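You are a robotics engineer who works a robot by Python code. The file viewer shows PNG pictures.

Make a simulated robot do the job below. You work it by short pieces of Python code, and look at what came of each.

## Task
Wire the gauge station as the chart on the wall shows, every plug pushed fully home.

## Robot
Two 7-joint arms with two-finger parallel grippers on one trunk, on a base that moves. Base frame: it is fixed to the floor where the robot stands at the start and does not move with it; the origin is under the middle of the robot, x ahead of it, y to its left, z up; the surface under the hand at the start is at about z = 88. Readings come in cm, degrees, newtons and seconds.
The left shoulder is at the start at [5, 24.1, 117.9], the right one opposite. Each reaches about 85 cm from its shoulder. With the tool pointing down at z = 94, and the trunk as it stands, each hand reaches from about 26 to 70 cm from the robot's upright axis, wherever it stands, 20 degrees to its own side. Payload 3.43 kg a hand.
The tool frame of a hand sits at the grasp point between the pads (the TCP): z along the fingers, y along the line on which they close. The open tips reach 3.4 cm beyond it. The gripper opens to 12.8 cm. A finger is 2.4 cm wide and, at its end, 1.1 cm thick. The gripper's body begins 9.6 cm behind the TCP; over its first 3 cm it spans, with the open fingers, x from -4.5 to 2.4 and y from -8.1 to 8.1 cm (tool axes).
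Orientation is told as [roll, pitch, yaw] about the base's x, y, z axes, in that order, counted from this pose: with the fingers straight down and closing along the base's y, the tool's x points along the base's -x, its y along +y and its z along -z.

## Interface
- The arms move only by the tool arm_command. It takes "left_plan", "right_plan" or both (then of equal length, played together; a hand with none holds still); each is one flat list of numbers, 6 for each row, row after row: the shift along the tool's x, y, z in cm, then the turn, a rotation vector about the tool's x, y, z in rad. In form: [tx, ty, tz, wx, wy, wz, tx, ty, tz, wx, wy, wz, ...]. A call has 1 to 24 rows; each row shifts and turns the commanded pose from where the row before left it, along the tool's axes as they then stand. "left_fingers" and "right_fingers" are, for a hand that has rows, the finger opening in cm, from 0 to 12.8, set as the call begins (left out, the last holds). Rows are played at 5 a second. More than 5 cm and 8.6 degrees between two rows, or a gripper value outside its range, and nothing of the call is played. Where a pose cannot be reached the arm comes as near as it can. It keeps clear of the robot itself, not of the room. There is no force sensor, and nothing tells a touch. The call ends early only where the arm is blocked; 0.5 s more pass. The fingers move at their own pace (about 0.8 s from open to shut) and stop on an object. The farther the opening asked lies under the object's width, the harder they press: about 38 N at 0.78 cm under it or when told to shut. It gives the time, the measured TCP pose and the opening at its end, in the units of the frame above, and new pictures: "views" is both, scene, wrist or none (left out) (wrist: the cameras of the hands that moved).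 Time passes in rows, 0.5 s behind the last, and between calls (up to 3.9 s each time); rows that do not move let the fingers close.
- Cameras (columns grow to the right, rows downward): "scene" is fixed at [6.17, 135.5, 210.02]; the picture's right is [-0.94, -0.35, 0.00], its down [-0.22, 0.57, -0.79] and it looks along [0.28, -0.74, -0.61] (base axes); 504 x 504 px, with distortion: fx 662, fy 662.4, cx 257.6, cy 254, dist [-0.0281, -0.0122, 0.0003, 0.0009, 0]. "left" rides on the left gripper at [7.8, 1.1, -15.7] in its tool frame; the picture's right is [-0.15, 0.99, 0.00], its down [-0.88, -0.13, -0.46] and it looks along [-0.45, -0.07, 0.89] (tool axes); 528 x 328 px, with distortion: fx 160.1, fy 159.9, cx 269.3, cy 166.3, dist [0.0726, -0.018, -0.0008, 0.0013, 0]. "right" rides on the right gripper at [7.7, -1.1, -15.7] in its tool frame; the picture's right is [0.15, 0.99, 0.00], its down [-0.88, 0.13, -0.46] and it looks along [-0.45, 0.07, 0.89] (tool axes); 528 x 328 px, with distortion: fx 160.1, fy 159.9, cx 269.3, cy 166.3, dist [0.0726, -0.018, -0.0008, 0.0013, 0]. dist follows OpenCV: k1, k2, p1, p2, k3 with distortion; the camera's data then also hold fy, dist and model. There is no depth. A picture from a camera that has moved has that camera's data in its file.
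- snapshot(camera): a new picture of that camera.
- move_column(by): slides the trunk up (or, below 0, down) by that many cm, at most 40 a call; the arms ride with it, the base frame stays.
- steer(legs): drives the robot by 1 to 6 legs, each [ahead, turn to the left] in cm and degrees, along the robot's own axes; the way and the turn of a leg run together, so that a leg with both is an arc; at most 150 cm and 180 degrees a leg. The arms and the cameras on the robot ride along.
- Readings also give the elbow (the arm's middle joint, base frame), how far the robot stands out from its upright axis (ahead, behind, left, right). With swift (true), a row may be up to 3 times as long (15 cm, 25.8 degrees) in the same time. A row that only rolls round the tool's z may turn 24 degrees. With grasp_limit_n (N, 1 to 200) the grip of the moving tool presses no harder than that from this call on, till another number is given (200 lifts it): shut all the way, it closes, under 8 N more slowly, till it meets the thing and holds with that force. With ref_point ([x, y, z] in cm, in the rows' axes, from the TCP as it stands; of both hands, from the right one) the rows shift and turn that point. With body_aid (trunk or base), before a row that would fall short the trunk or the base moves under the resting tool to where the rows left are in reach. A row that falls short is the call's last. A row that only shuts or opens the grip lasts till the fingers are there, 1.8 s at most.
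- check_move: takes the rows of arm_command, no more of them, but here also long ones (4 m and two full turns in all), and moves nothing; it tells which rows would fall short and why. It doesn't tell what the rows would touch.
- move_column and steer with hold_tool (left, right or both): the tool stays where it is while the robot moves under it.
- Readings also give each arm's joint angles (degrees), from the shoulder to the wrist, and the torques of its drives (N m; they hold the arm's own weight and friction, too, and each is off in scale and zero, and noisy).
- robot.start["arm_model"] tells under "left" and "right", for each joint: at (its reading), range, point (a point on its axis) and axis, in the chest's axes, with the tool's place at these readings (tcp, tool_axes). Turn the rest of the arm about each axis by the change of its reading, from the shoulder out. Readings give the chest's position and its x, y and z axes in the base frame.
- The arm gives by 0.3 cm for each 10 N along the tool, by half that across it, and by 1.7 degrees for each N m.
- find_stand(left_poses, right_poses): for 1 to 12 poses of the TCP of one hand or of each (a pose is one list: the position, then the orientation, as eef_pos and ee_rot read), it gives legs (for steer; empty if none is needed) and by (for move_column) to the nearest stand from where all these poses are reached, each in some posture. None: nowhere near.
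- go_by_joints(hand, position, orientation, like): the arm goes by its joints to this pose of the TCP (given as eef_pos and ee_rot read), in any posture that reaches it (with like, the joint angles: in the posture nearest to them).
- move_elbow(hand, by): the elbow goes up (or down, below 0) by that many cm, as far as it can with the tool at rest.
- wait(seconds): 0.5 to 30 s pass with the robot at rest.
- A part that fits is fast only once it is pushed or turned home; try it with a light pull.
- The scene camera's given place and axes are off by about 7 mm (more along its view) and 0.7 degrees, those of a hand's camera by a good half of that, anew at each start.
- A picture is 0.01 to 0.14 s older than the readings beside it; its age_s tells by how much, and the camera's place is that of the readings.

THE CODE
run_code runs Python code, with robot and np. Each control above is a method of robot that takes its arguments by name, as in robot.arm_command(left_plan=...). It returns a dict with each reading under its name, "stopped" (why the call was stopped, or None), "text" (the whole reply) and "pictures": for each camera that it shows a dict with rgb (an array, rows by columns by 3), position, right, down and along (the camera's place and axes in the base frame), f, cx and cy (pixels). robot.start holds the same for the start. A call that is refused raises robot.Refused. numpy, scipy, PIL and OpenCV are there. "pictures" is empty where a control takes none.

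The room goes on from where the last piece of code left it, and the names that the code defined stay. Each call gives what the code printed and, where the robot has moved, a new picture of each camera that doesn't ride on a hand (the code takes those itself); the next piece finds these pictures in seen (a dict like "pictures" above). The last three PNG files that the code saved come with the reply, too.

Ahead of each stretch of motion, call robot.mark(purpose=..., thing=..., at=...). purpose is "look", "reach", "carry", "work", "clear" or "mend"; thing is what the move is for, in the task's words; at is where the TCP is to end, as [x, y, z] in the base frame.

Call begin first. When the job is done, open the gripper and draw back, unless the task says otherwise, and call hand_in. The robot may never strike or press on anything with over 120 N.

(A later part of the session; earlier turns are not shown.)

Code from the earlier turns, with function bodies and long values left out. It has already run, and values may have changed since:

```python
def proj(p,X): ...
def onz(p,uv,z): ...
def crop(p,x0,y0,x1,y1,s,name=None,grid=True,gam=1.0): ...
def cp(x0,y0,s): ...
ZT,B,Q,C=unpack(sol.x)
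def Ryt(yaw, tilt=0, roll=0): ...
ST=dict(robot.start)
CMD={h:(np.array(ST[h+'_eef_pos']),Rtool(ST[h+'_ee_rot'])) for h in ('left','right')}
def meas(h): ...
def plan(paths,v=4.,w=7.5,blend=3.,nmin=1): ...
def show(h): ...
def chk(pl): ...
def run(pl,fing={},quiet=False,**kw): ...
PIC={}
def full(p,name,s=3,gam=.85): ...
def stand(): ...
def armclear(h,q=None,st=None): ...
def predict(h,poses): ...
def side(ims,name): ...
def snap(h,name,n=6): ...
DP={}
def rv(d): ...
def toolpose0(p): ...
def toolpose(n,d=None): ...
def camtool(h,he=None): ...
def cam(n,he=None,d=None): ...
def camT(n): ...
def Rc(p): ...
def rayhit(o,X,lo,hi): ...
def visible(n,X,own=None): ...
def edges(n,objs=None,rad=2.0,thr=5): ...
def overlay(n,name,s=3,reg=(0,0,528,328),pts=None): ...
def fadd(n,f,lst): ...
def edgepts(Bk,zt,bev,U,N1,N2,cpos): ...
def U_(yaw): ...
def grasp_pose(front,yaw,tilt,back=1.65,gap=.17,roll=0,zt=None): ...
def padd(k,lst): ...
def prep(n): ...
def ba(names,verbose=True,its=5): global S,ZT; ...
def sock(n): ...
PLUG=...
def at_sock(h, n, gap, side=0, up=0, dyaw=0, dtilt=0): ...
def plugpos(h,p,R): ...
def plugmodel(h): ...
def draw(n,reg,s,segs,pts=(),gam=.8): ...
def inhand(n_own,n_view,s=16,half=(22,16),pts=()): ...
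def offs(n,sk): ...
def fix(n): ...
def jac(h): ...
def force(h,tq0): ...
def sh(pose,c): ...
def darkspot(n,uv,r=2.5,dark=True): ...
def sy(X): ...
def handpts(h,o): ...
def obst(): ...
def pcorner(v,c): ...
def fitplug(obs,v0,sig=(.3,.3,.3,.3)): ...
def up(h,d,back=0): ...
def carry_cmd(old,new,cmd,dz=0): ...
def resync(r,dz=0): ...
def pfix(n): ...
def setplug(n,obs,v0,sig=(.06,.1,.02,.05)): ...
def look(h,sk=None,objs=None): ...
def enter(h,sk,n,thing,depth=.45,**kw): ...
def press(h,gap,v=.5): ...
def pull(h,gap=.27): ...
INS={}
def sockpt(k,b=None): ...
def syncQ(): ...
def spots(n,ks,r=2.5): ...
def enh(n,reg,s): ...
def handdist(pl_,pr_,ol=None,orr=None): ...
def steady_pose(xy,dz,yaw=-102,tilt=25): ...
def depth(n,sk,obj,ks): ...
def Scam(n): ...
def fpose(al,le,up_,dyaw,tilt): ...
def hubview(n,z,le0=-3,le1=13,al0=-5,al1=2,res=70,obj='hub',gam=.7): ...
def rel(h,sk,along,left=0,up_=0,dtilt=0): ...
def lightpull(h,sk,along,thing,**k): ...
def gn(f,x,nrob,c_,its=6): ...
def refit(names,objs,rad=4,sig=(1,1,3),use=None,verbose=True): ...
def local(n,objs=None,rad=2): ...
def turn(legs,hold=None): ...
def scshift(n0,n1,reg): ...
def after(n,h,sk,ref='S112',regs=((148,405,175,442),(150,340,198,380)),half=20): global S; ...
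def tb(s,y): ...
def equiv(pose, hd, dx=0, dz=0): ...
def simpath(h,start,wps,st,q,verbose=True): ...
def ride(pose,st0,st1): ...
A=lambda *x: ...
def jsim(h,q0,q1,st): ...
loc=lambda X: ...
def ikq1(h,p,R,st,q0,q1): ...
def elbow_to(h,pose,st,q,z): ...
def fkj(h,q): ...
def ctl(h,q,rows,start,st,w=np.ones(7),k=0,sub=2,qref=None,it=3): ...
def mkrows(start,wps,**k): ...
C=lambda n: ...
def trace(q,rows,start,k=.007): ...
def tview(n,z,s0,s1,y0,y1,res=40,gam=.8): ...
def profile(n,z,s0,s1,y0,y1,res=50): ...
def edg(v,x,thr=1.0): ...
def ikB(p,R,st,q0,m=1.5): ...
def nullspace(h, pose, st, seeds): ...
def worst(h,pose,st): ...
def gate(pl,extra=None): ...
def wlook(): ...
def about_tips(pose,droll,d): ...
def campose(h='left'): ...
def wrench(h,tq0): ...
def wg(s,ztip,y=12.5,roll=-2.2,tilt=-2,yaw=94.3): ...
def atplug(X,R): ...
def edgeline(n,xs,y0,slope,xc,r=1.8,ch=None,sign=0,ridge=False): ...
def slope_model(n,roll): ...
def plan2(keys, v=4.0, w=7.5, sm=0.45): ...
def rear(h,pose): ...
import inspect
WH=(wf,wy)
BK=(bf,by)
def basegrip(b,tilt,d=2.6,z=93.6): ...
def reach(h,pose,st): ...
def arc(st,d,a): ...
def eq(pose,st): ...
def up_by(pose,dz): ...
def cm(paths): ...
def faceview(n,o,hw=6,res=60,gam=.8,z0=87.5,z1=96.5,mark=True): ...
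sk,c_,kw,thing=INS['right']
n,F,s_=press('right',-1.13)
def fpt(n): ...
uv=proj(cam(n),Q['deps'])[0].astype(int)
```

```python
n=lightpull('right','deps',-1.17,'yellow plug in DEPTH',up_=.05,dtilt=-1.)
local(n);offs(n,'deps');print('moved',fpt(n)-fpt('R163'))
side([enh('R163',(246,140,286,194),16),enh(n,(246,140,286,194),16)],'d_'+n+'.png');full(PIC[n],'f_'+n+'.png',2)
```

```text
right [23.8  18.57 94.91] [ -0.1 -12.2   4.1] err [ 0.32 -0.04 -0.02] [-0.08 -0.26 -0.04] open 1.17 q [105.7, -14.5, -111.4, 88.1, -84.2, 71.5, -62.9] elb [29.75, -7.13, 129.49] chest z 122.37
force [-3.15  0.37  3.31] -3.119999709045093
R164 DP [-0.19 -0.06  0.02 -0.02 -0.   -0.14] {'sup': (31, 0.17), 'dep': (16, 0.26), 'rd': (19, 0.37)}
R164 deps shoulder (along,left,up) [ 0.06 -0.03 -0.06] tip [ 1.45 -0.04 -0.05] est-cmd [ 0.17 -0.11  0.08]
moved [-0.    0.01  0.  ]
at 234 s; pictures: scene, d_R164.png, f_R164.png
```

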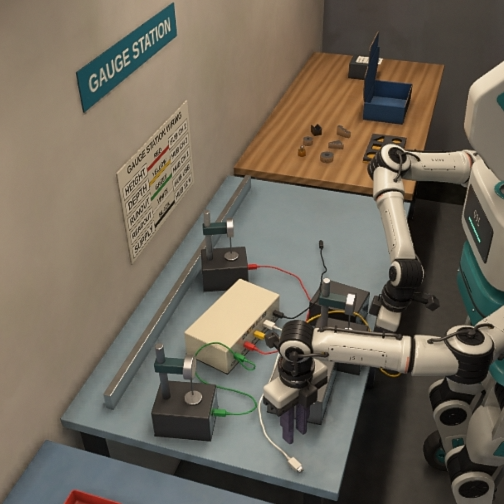

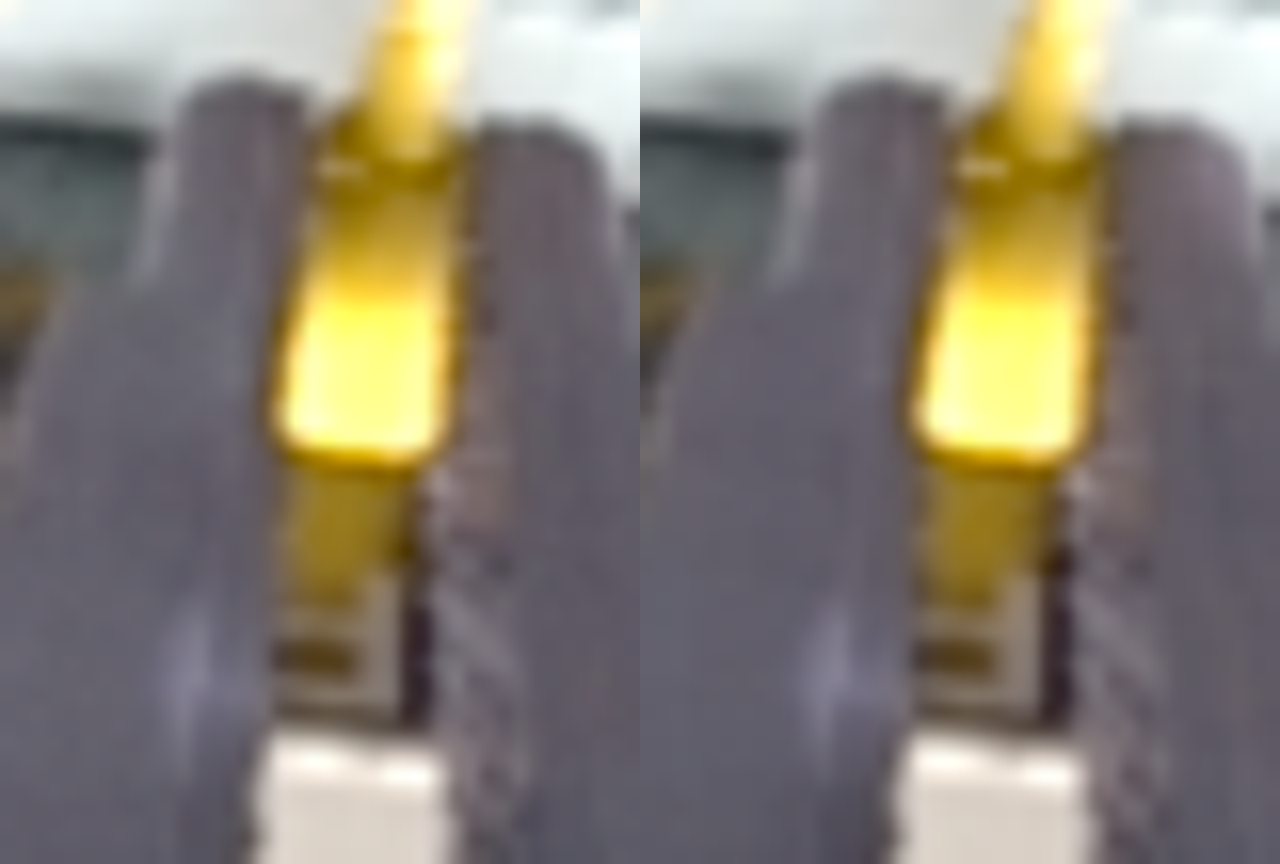

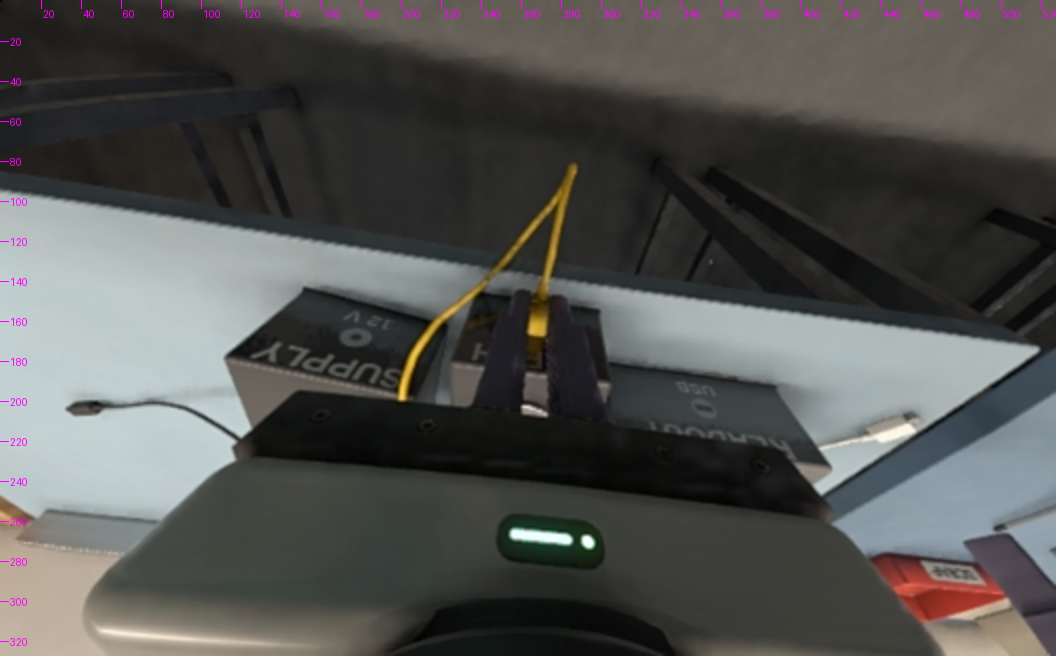

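```python
n,=look('left');snap('left',n,16)
side([enh(n,(255,115,285,155),22),enh('R157',(225,120,255,160),22)],'wb.png')
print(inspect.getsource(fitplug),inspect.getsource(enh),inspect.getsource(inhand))
```

```text
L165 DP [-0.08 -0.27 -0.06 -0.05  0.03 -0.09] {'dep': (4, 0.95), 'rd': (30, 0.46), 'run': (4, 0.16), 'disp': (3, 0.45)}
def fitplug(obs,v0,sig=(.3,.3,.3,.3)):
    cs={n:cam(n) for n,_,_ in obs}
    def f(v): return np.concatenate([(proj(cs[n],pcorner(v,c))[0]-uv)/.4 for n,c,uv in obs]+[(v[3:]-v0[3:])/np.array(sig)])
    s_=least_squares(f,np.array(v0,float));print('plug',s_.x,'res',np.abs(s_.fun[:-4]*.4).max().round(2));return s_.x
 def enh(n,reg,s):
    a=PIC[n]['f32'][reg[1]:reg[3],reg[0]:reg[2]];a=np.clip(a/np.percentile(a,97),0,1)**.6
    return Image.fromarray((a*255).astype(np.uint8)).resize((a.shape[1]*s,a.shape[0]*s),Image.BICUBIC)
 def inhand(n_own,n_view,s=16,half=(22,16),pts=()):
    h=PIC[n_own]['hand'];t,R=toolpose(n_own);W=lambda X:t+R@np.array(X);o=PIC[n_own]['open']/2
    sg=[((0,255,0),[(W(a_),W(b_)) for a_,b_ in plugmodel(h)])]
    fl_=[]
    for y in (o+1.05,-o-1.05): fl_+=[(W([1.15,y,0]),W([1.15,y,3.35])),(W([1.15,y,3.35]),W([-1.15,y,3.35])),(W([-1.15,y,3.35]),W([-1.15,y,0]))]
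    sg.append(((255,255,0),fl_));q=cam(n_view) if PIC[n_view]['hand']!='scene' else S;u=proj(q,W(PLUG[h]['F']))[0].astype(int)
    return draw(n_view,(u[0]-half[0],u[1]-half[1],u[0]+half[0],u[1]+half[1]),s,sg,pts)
at 234 s; pictures: wb.png
```

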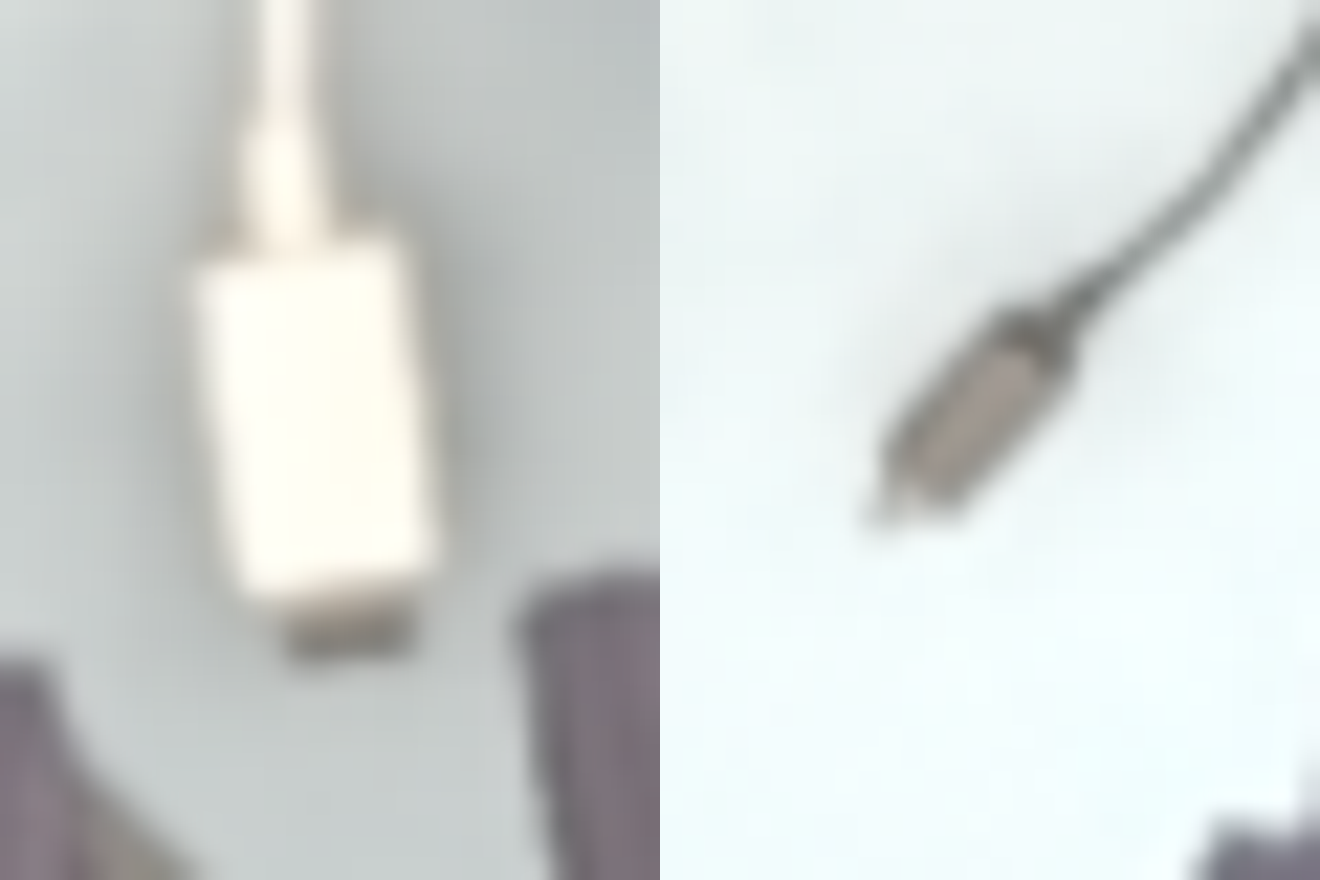

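```python
c=cp(255,115,22)
vW=fitplug([('L165','BRT',c(195,262)),('L165','BLT',c(405,235)),('L165','FRT',c(240,605)),('L165','FLT',c(440,572))],np.array([31,54.5,152,2.77,1.65,1.1,.9]),(.06,.1,.02,.05))
print('scene',WH)
S=Scam('S155');print('black by scene',onz(S,(320.6,239.5),89.1),onz(S,(320.6,246),89.1))
p0,R0=CMD['right']
bp=grasp_pose(BK[0],BK[1],10,1.75,.17);bpre=(bp[0]-bp[1][:,2]*4.5,bp[1])
wp=grasp_pose(vW[:2],vW[2],7,1.85,.15);wpre=sh((wp[0]-wp[1][:,2]*3,wp[1]),pfix('L165'))
pl=plan({'right':[(p0+R0@[0,0,-11],R0),(np.array([25,0,107.]),Ryt(-12,12)),(bpre[0]+[-2,2,6],Ryt(-60,10)),bpre],'left':[wpre]},v=4.2,w=8,blend=4)
ok=gate(pl,{'right':[bp],'left':[wp]})
o=ctl('right',ST['right_joint angles'],pl['right'],CMD['right'],stand(),k=.007)
for q,e in o[::4]+[o[-1]]: print(np.round(q),np.round(e),armclear('right',q,stand()))
```

```text
plug [ 30.92  54.31 150.72   2.8    1.68   1.1    0.9 ] res 0.32
scene (array([31.02, 54.51, 89.1 ]), np.float64(151.67542243537554))
black by scene [ 50.99 -25.84  89.1 ] [ 49.99 -22.6   89.1 ]
18 rows: every row is in reach
right {('finger', 'dep'): (1.12, 0)}
left {}
[ 107.  -14. -110.   89.  -83.   73.  -63.] [ 29.  -7. 130.] {}
[ 118.   -1. -100.  105.  -75.   81.  -55.] [ 31. -14. 137.] {}
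[ 121.   27. -105.  126.  -76.   82.  -46.] [ 34. -29. 137.] {}
[ 118.   49. -114.  119.  -83.   86.  -50.] [ 32. -40. 132.] {}
[ 109.   57. -118.  101.  -90.   82.  -53.] [ 32. -43. 128.] {}
[ 107.   57. -119.   99.  -91.   81.  -53.] [ 32. -43. 127.] {}
at 234 s; pictures: scene
```

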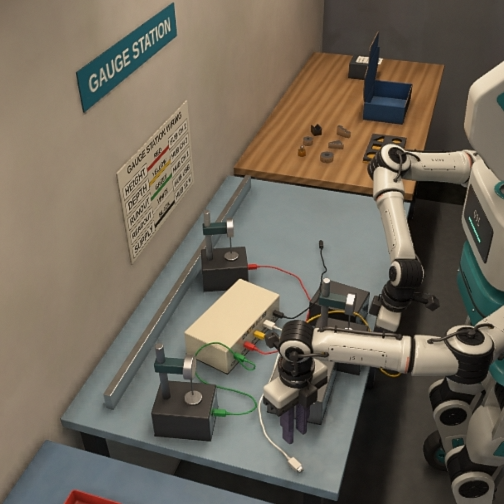

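```python
robot.mark(purpose='clear',thing='yellow plug in DEPTH',at=list(map(float,p0)))
run({'right':[CMD['right']]*2},{'right':2.5},quiet=True)
robot.mark(purpose='reach',thing='loose black plug (right) and loose white plug (left)',at=list(map(float,bpre[0])))
run(pl,{'left':3.0})
nr,=look('right');snap('right',nr,14);nl,=look('left');snap('left',nl,14)
full(PIC[nr],'f_'+nr+'.png',2)
ur=proj(cam(nr),[BK[0][0],BK[0][1],89])[0].astype(int);ul=proj(cam(nl),[vW[0],vW[1],89])[0].astype(int);print(ur,ul)
rr=(ur[0]-18,ur[1]-30,ur[0]+18,ur[1]+14);rl=(ul[0]-18,ul[1]-30,ul[0]+18,ul[1]+14)
side([enh(nr,rr,20),enh(nl,rl,20)],'wb2.png')
```

```text
right [ 49.87 -22.75  96.11] [ -0.3  -9.9 -64.9] err [ 0.21 -0.06  0.  ] [-0.03  0.31 -0.01] open 2.47 q [110.1, 55.3, -123.2, 98.6, -89.0, 78.2, -53.4] elb [31.99, -42.82, 127.87] chest z 122.6
left [33.31 53.4  94.73] [ -0.1  -7.  150.7] err [-0.03 -0.05  0.17] [ 0.09 -0.05 -0.03] open 2.97 q [89.0, 36.9, -99.1, 46.4, 91.4, -87.6, 139.4] elb [6.88, 43.48, 121.61] chest z 122.6
R166 DP [-0.07  0.11 -0.01  0.    0.01  0.18] {'hei': (11, 0.28)}
L167 DP [-0.12 -0.09  0.02 -0.01  0.   -0.07] {'rd': (8, 0.14)}
[266 154] [271 155]
at 239 s; pictures: scene, f_R166.png, wb2.png
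```

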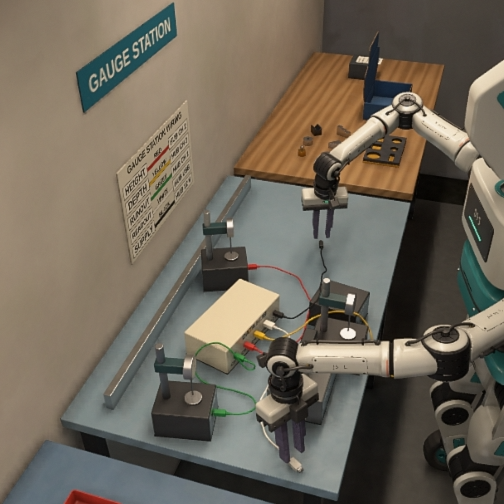

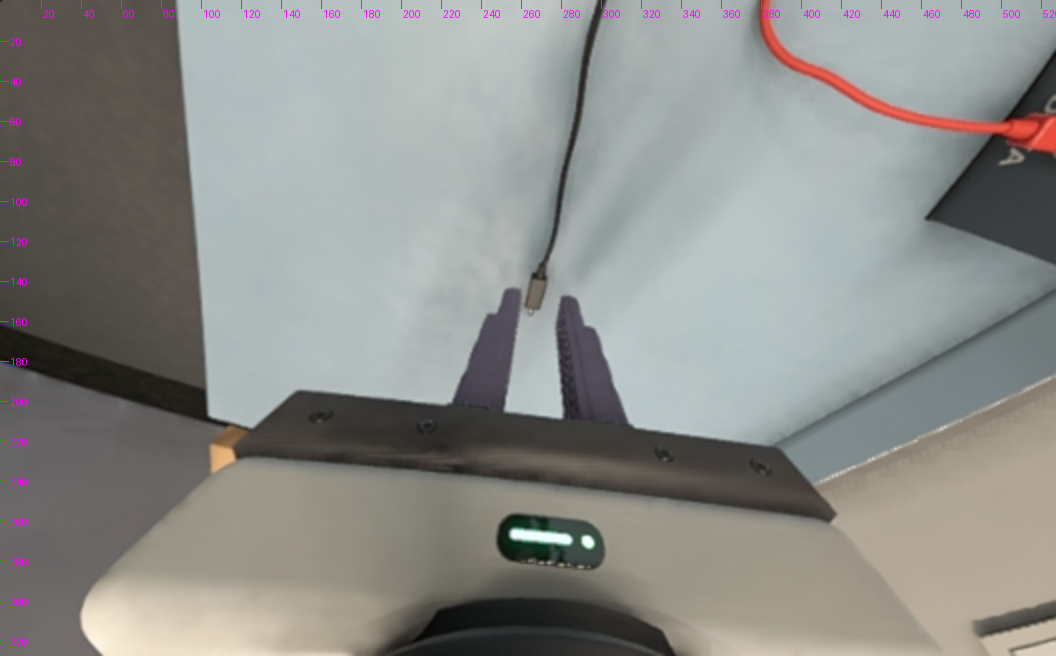

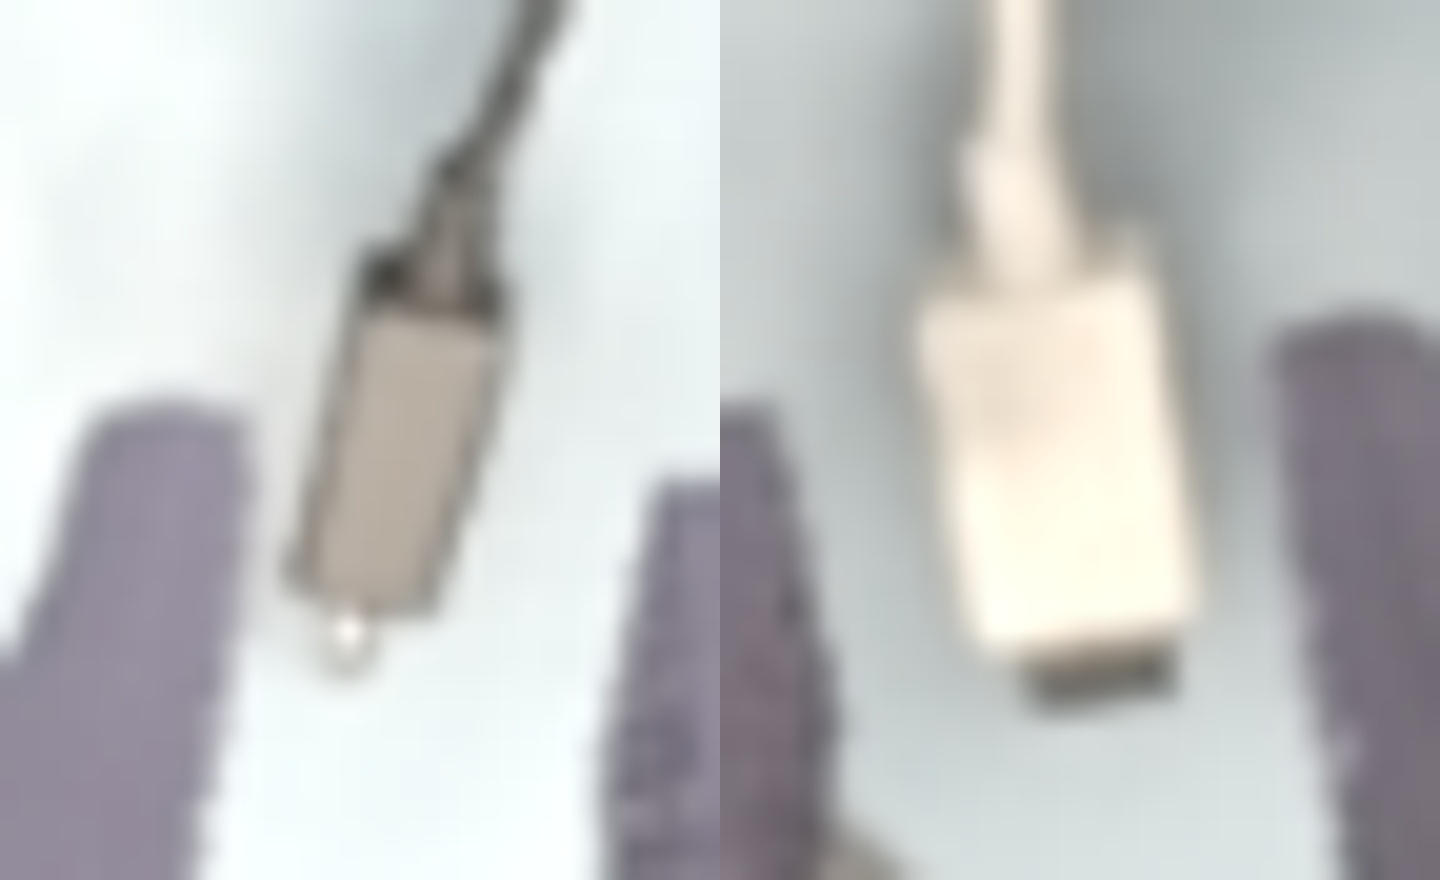

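```python
c=cp(rr[0],rr[1],20)
vB=fitplug([('R166','BRT',c(352,305)),('R166','BLT',c(510,333)),('R166','FRT',c(283,588)),('R166','FLT',c(440,615)),('R166','tip',c(345,672))],np.array([51,-25.5,-66,2.65,1.18,1.15,1.05]),(.06,.1,.02,.05))
c=cp(rl[0],rl[1],20)
vW=fitplug([('L167','BRT',c(915-720,308)),('L167','BLT',c(1150-720,275)),('L167','FRT',c(972-720,665)),('L167','FLT',c(1200-720,628))],np.array([31,54.5,152,2.77,1.65,1.1,.9]),(.06,.1,.02,.05))
bp=sh(grasp_pose(vB[:2],vB[2],10,1.7,.17),pfix('R166'));wp=sh(grasp_pose(vW[:2],vW[2],7,1.8,.15),pfix('L167'))
print(bp[0]-CMD['right'][0],wp[0]-CMD['left'][0],pfix('R166'),pfix('L167'))
pl=plan({'right':[(bp[0]-bp[1][:,2]*1.8,bp[1]),bp],'left':[(wp[0]-wp[1][:,2]*1.6,wp[1]),wp]},v=1.6,blend=1,nmin=4);ok=gate(pl)
```

```text
plug [ 50.7  -25.45 -68.57   2.61   1.22   1.15   1.05] res 0.27
plug [ 30.89  54.55 150.74   2.82   1.67   1.1    0.9 ] res 0.41
[ 0.1  -0.73 -4.44] [-0.36  0.22 -3.15] [-0.1  -0.1  -0.01] [ 0.15  0.2  -0.21]
4 rows: every row is in reach
right {('finger', 'table'): (0.16, 3)}
left {('finger', 'table'): (-0.06, 3)}
at 239 s; pictures: scene
```

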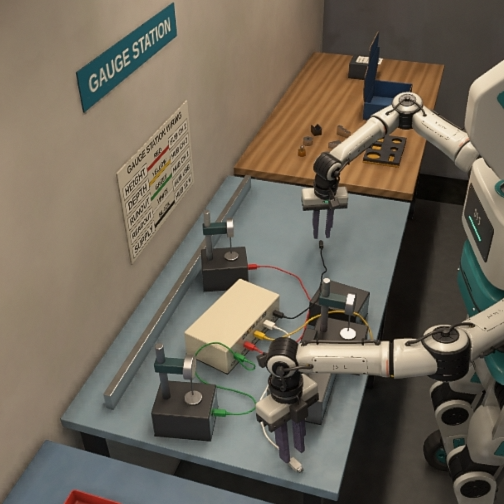

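```python
robot.mark(purpose='reach',thing='loose black plug (right) and loose white plug (left)',at=list(map(float,bp[0])))
run(pl)
run({h:[CMD[h]]*3 for h in CMD},{'left':0,'right':0})
nr,=look('right');snap('right',nr,16);nl,=look('left');snap('left',nl,16)
side([enh(nr,(250,138,286,182),20),enh(nl,(252,136,288,180),20)],'wb3.png')
```

```text
right [ 49.76 -23.57  91.78] [ -0.1  -9.9 -68.5] err [-0.   -0.15  0.11] [0.06 0.13 0.05] open 2.47 q [103.7, 55.6, -122.5, 97.2, -92.6, 74.6, -49.6] elb [32.33, -42.68, 125.88] chest z 122.6
left [32.63 53.53 91.58] [  0.   -7.1 150.7] err [-0.34 -0.14  0.17] [ 0.05  0.09 -0.04] open 2.97 q [85.7, 37.0, -98.8, 45.9, 90.7, -84.7, 139.1] elb [6.71, 43.64, 120.41] chest z 122.6
left [32.64 53.51 91.58] [  0.   -7.1 150.7] err [-0.33 -0.16  0.17] [ 0.05  0.09 -0.04] open 1.57 q [85.7, 37.0, -98.8, 46.0, 90.7, -84.7, 139.1] elb [6.71, 43.64, 120.41] chest z 122.6
right [ 49.76 -23.55  91.82] [ -0.1  -9.9 -68.5] err [-0.   -0.13  0.15] [0.06 0.13 0.05] open 1.19 q [103.7, 55.6, -122.5, 97.2, -92.7, 74.6, -49.6] elb [32.34, -42.73, 126.35] chest z 122.6
R168 DP [0. 0. 0. 0. 0. 0.] {}
L169 DP [-0.08 -0.07  0.02 -0.01 -0.01 -0.14] {'rd': (4, 0.3)}
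at 242 s; pictures: scene, wb3.png
```

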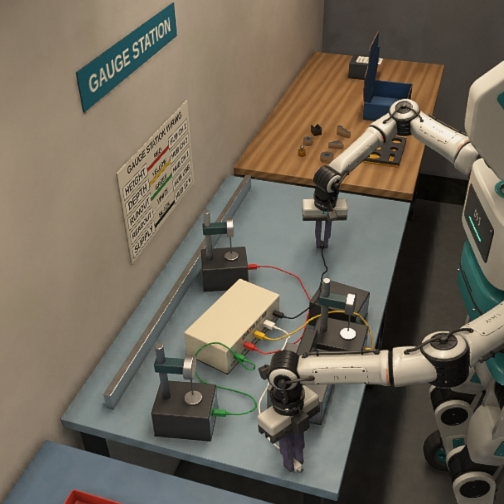

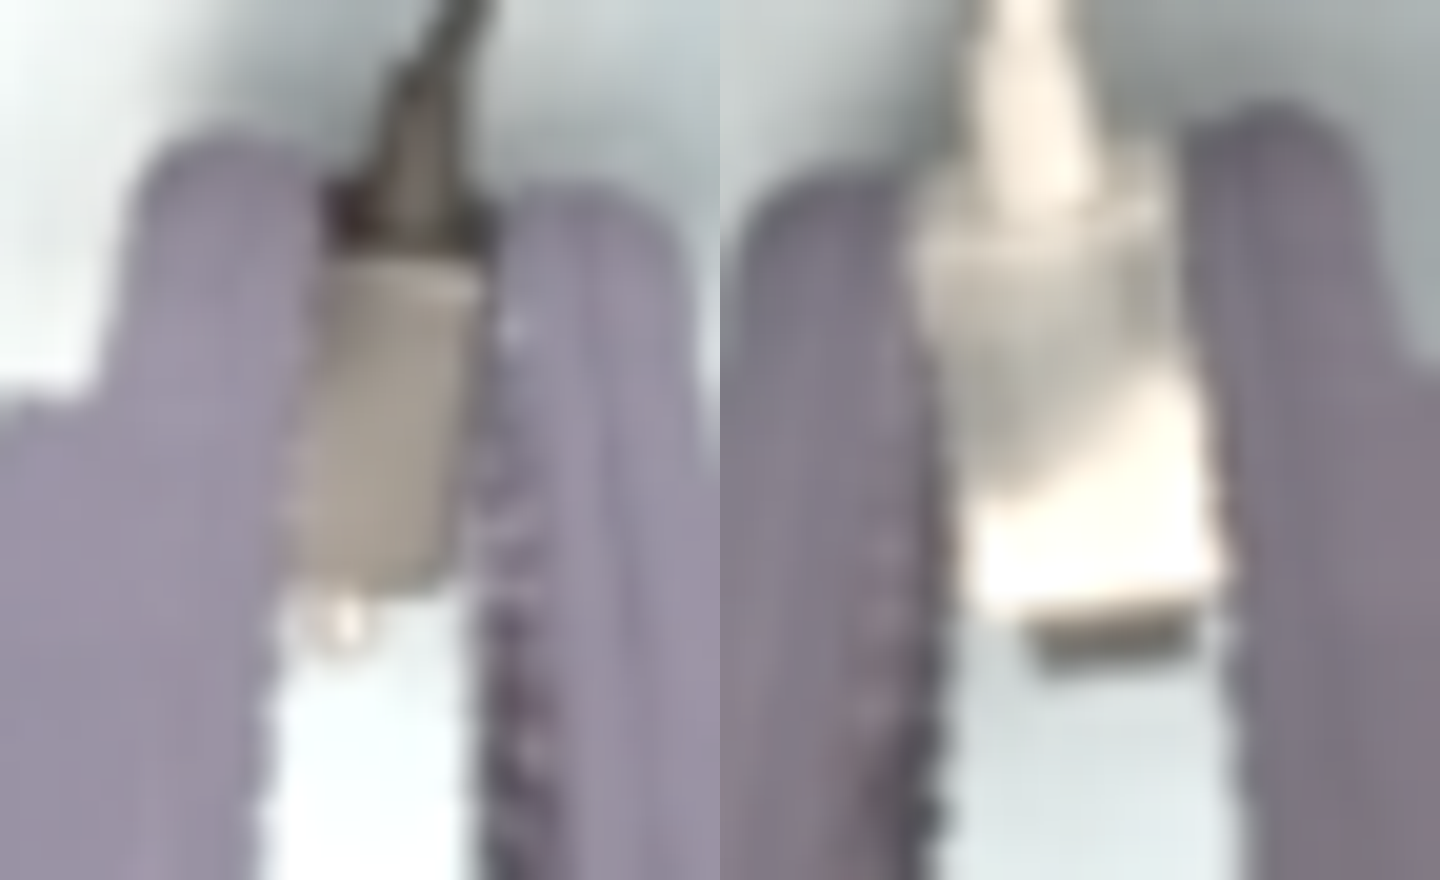

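```python
DP['R168']=DP['R166'].copy()
c=cp(250,138,20)
vB2=setplug('R168',[('BRT',c(320,250)),('BLT',c(492,275)),('FRT',c(278,578)),('FLT',c(450,600)),('tip',c(338,655))],vB)
c=cp(252,136,20)
vW2=setplug('L169',[('BRT',c(192,245)),('BLT',c(460,208)),('FRT',c(245,622)),('FLT',c(512,590))],vW)
print(PLUG)
snap('scene','S169',16);S=Scam('S169')
side([inhand('R168','R168',16,(18,24)),inhand('L169','L169',16,(18,24))],'ih169.png')
crop(PIC['S169'],220,200,400,480,4,'s169.png',gam=.7);full(PIC['L169'],'f169.png',2)
```

```text
plug [ 50.53 -25.62 -67.44   2.61   1.15   1.15   1.05] res 0.35
F [-1.71  0.05  3.56] tilt 9.962836228673195 yaw in hand 0.9107361865584405
plug [ 30.8   54.58 149.73   2.81   1.69   1.1    0.9 ] res 0.32
F [-1.77 -0.07  3.32] tilt 7.063729190216378 yaw in hand -0.8716069626654833
{'left': {'F': array([-1.77,  0.  ,  3.32]), 'tilt': np.float64(7.063729190216378), 'roll': 0, 'pin': np.float64(0.9), 'dims': (np.float64(2.8082612984992963), np.float64(1.6905753024762304), np.float64(1.1006885042465364))}, 'right': {'F': array([-1.71,  0.  ,  3.56]), 'tilt': np.float64(9.962836228673195), 'roll': 0, 'pin': np.float64(1.047970918545979), 'dims': (np.float64(2.605802072048427), np.float64(1.1512182499530736), np.float64(1.1494863074282182))}, 'tmp': {'F': array([-1.84,  0.  ,  2.77]), 'tilt': -7, 'roll': 0}}
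at 242 s; pictures: ih169.png, s169.png, f169.png
```

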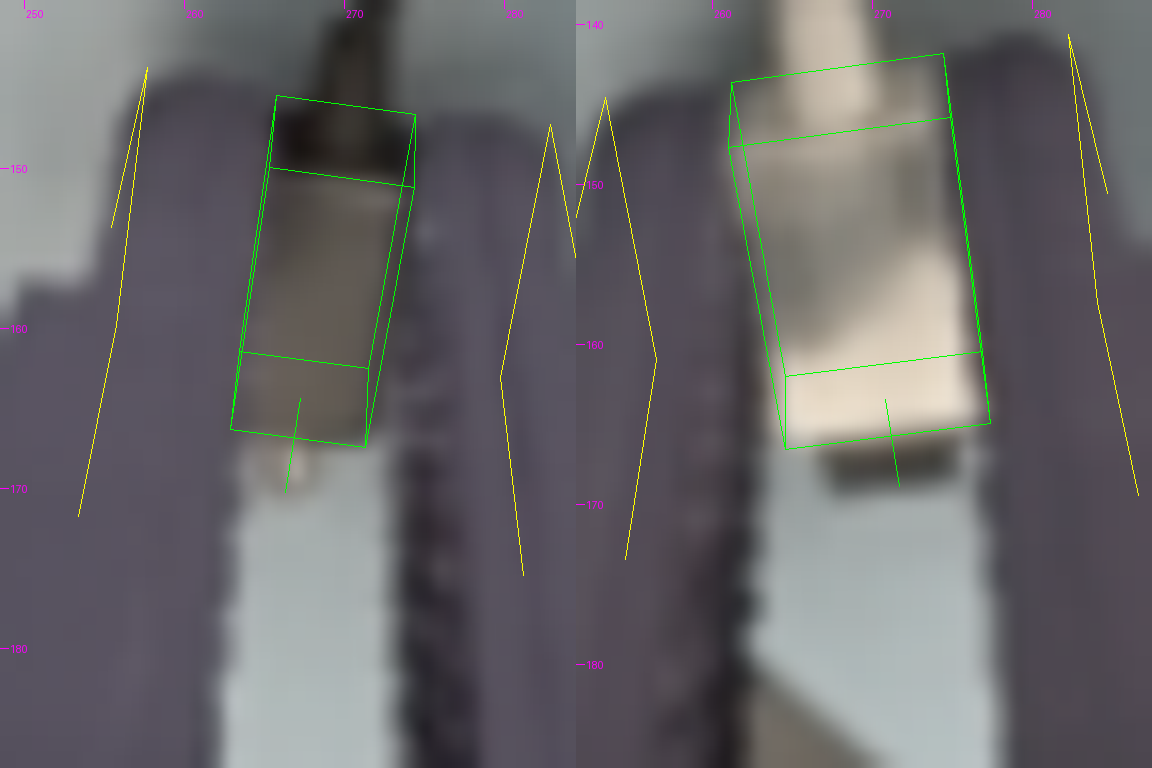

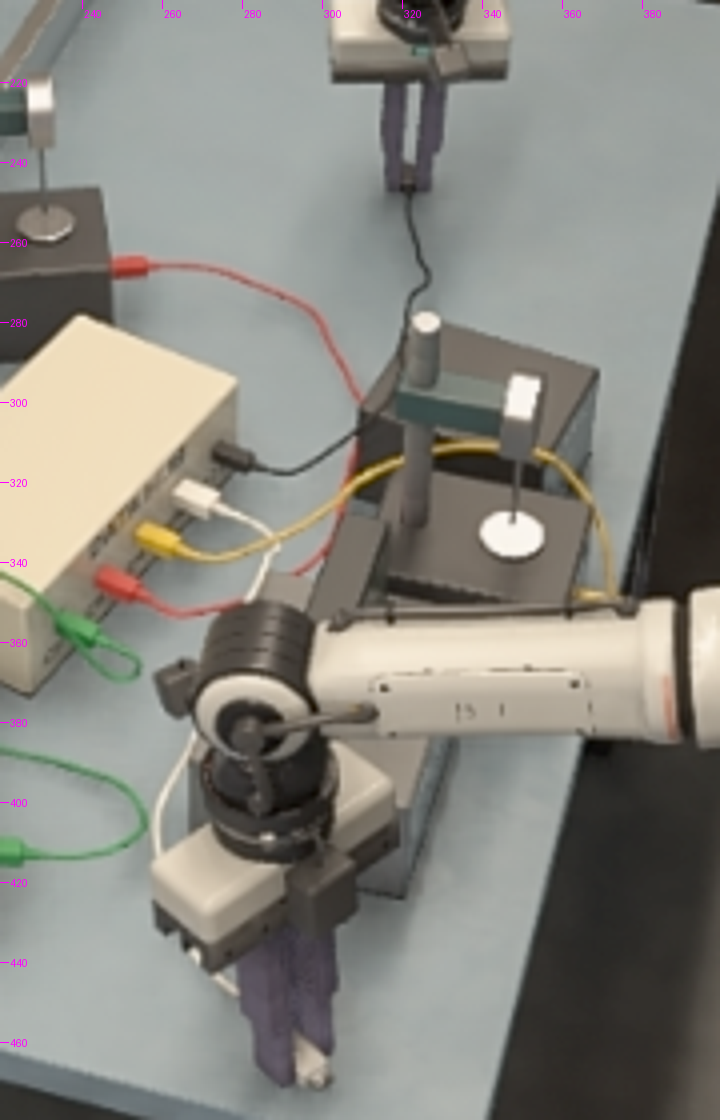

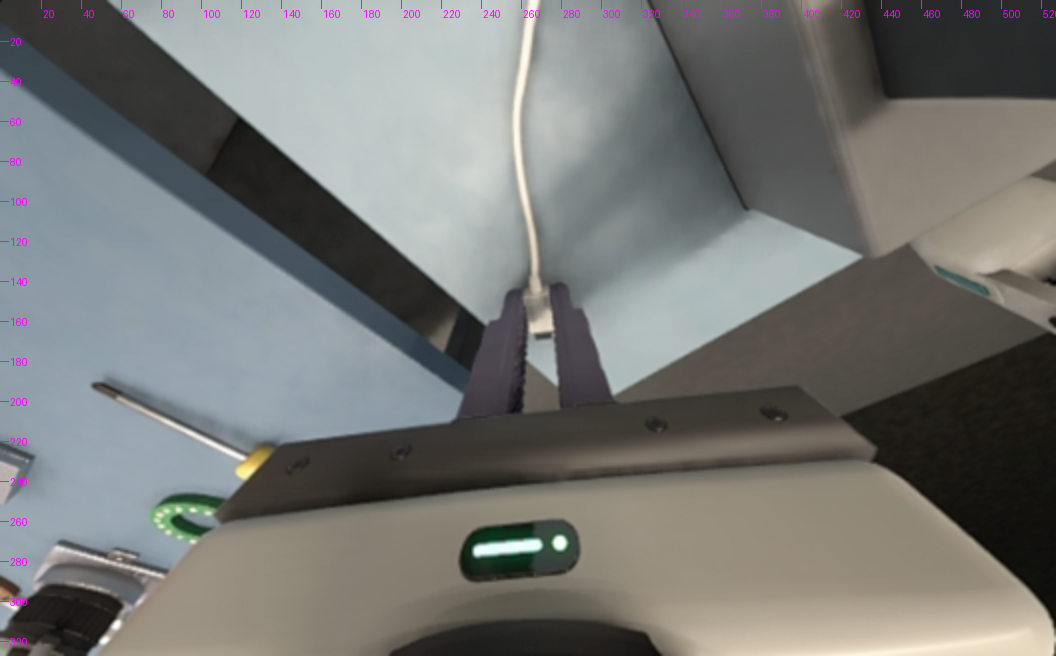

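```python
p0,R0=CMD['right'];tl=PLUG['right']['tilt']
e1=at_sock('right','sups',4.,side=-2.,up=7.,dyaw=-14);print(e1[0],Q['sups'])
pl=plan({'right':[(p0+[-1,2,8],R0),(np.array([42,-11,119.]),Ryt(-58,tl)),(np.array([28,-1,117.]),Ryt(-38,tl)),e1]},v=3.4,w=7,blend=5)
ok=gate(pl,{'right':[at_sock('right','sups',2.2),at_sock('right','sups',-1)]})
o=ctl('right',ST['right_joint angles'],pl['right'],CMD['right'],stand(),k=.007)
for q,e in o[::4]+[o[-1]]: print(np.round(q),np.round(e),armclear('right',q,stand()))
print([round(float(np.linalg.norm(rear('right',p)-[49.4,14,92])),1) for p in pl['right']])
```

```text
[ 23.47   5.6  102.16] [29.81  6.44 91.95]
21 rows: every row is in reach
right {('finger', 'table'): (1.42, 0)}
[ 105.   56. -122.   98.  -92.   76.  -49.] [ 32. -43. 126.] {}
[ 115.   53. -114.  103.  -84.   91.  -47.] [ 32. -42. 130.] {}
[ 123.   44. -104.  101.  -72.  102.  -45.] [ 32. -38. 135.] {}
[125.  32. -95. 107. -64. 102. -38.] [ 33. -32. 138.] {}
[118.  18. -94. 115. -69.  92. -34.] [ 34. -24. 137.] {}
[ 109.    8. -100.  115.  -81.   84.  -35.] [ 34. -18. 132.] {}
[ 109.    8. -100.  115.  -81.   84.  -35.] [ 34. -18. 132.] {}
[36.8, 36.1, 35.3, 34.6, 33.9, 33.5, 33.3, 33.5, 34.0, 34.4, 34.2, 33.8, 33.5, 33.6, 33.3, 32.4, 31.1, 29.9, 29.0, 28.6, 28.5]
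at 242 s; pictures: scene
```

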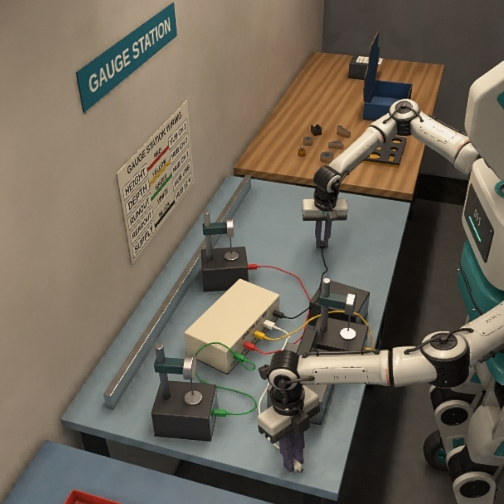

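```python
robot.mark(purpose='carry',thing='black plug to SUPPLY',at=list(map(float,e1[0])))
run(pl);n,=look('right');full(PIC[n],'f_'+n+'.png',3);snap('scene','S'+n,8);crop(PIC['S'+n],220,230,420,400,5,'s_'+n+'.png',gam=.7)
```

```text
right [ 23.51   5.5  102.29] [  0.   -9.9 -19.3] err [ 0.04 -0.1   0.13] [0.02 0.06 0.2 ] open 1.19 q [115.1, 7.1, -105.1, 115.3, -77.5, 77.4, -36.4] elb [33.23, -18.08, 135.47] chest z 122.64
R170 DP [-0.21  0.1  -0.05  0.07  0.03 -0.28] {'sup': (17, 0.81), 'dep': (74, 0.43), 'rd': (31, 0.5), 'disp': (2, 0.47)}
at 247 s; pictures: scene, f_R170.png, s_R170.png
```

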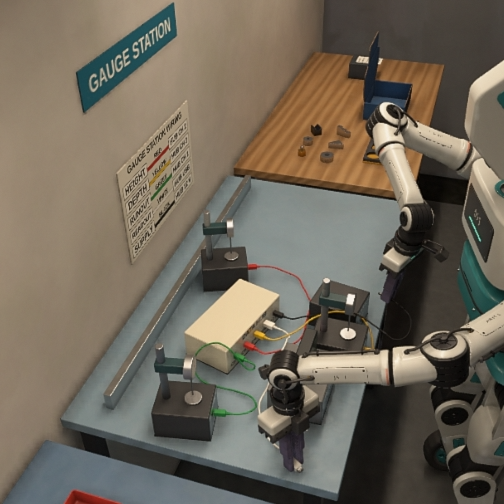

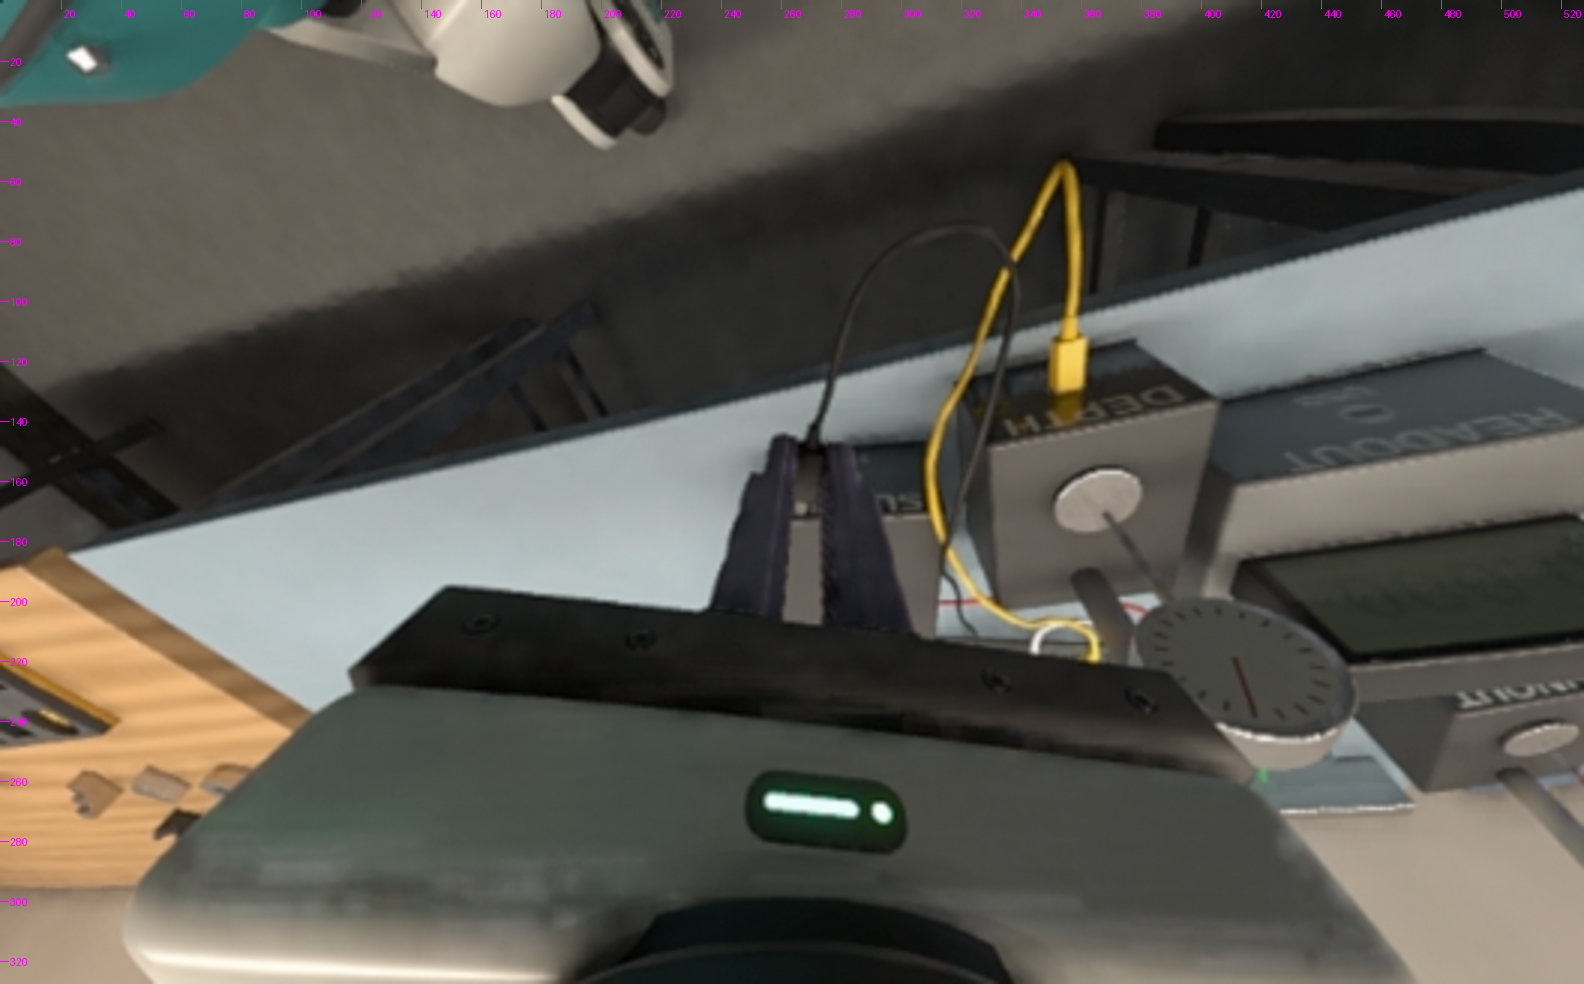

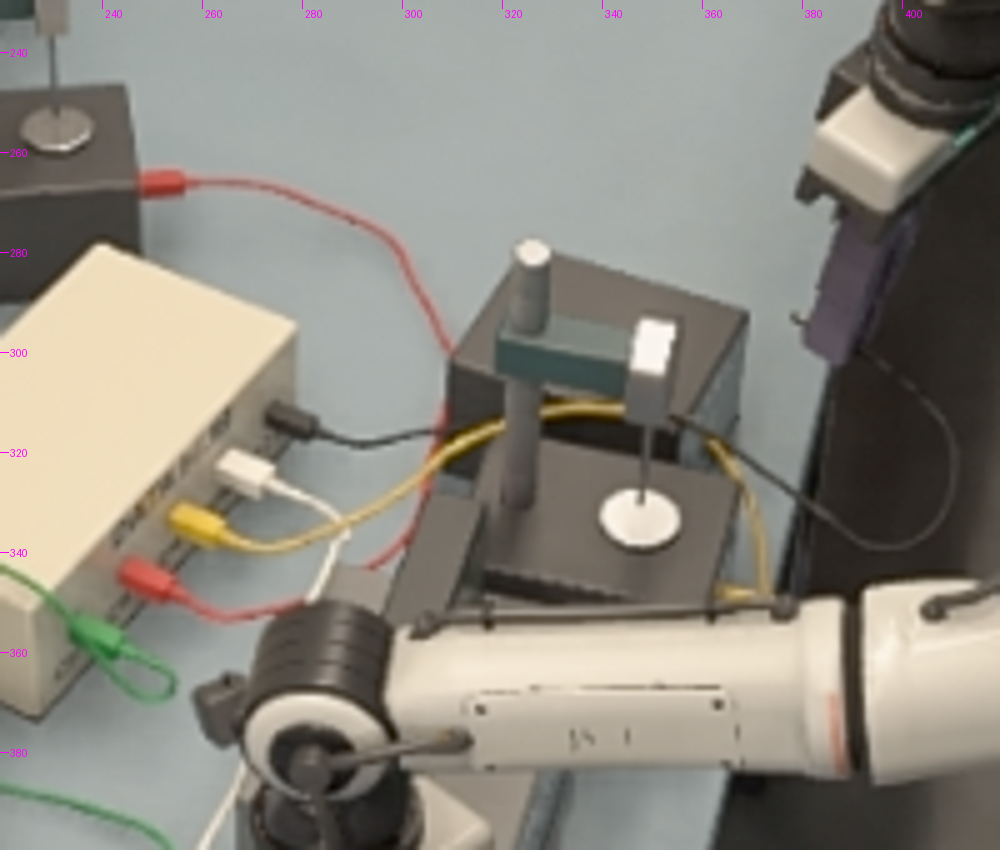

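```python
refit(['R170','R164'],['sup','dep','rd'],2)
c_=fix('R170');print(c_)
t=sh(at_sock('right','sups',2.3,up=.05),c_)
pl=plan({'right':[sh(at_sock('right','sups',3.4,up=1.,side=-.3,dyaw=-2),c_),t]},v=2.2,w=5,blend=1.5,nmin=5)
if gate(pl):
    robot.mark(purpose='carry',thing='black plug to SUPPLY',at=list(map(float,t[0])))
    run(pl);n,s_,t_=look('right','sups');snap('right',n,16);full(PIC[n],'f_'+n+'.png',2)
    after(n,'right','sups','S'+'R170',regs=())
```

```text
sup [30.12  6.56 -6.31] moved [ 0.17  0.14 -0.6 ]
dep [26.55 18.74  3.73] moved [ 0.27  0.08 -0.2 ]
rd [30.91 33.41  3.17] moved [ 0.13 -0.02 -0.84]
R170 DP [ 0.13  0.05 -0.    0.06 -0.01 -0.19] {'sup': (15, 0.57), 'dep': (73, 0.28), 'rd': (33, 0.14), 'disp': (8, 0.51)}
R164 DP [ 0.12 -0.04  0.01  0.   -0.   -0.05] {'sup': (31, 0.12), 'dep': (15, 0.17), 'rd': (18, 0.36)}
[-0.16  0.   -0.11]
5 rows: every row is in reach
right {}
right [25.5   6.92 95.17] [  0.  -10.   -6.1] err [ 0.11 -0.15  0.07] [-0.   -0.04  0.21] open 1.19 q [107.1, 5.1, -112.6, 112.2, -89.1, 71.2, -48.0] elb [34.22, -16.54, 130.69] chest z 122.64
R171 DP [ 0.14  0.08 -0.06  0.08 -0.01 -0.36] {'sup': (8, 0.2), 'dep': (47, 0.48), 'rd': (21, 0.31)}
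R171 sups shoulder (along,left,up) [-2.23 -0.01 -0.01] tip [-1.19 -0.02 -0.01] est-cmd [0.22 0.   0.05]
at 248 s; pictures: scene, f_R171.png, c_R171.png, d_R171.png
```

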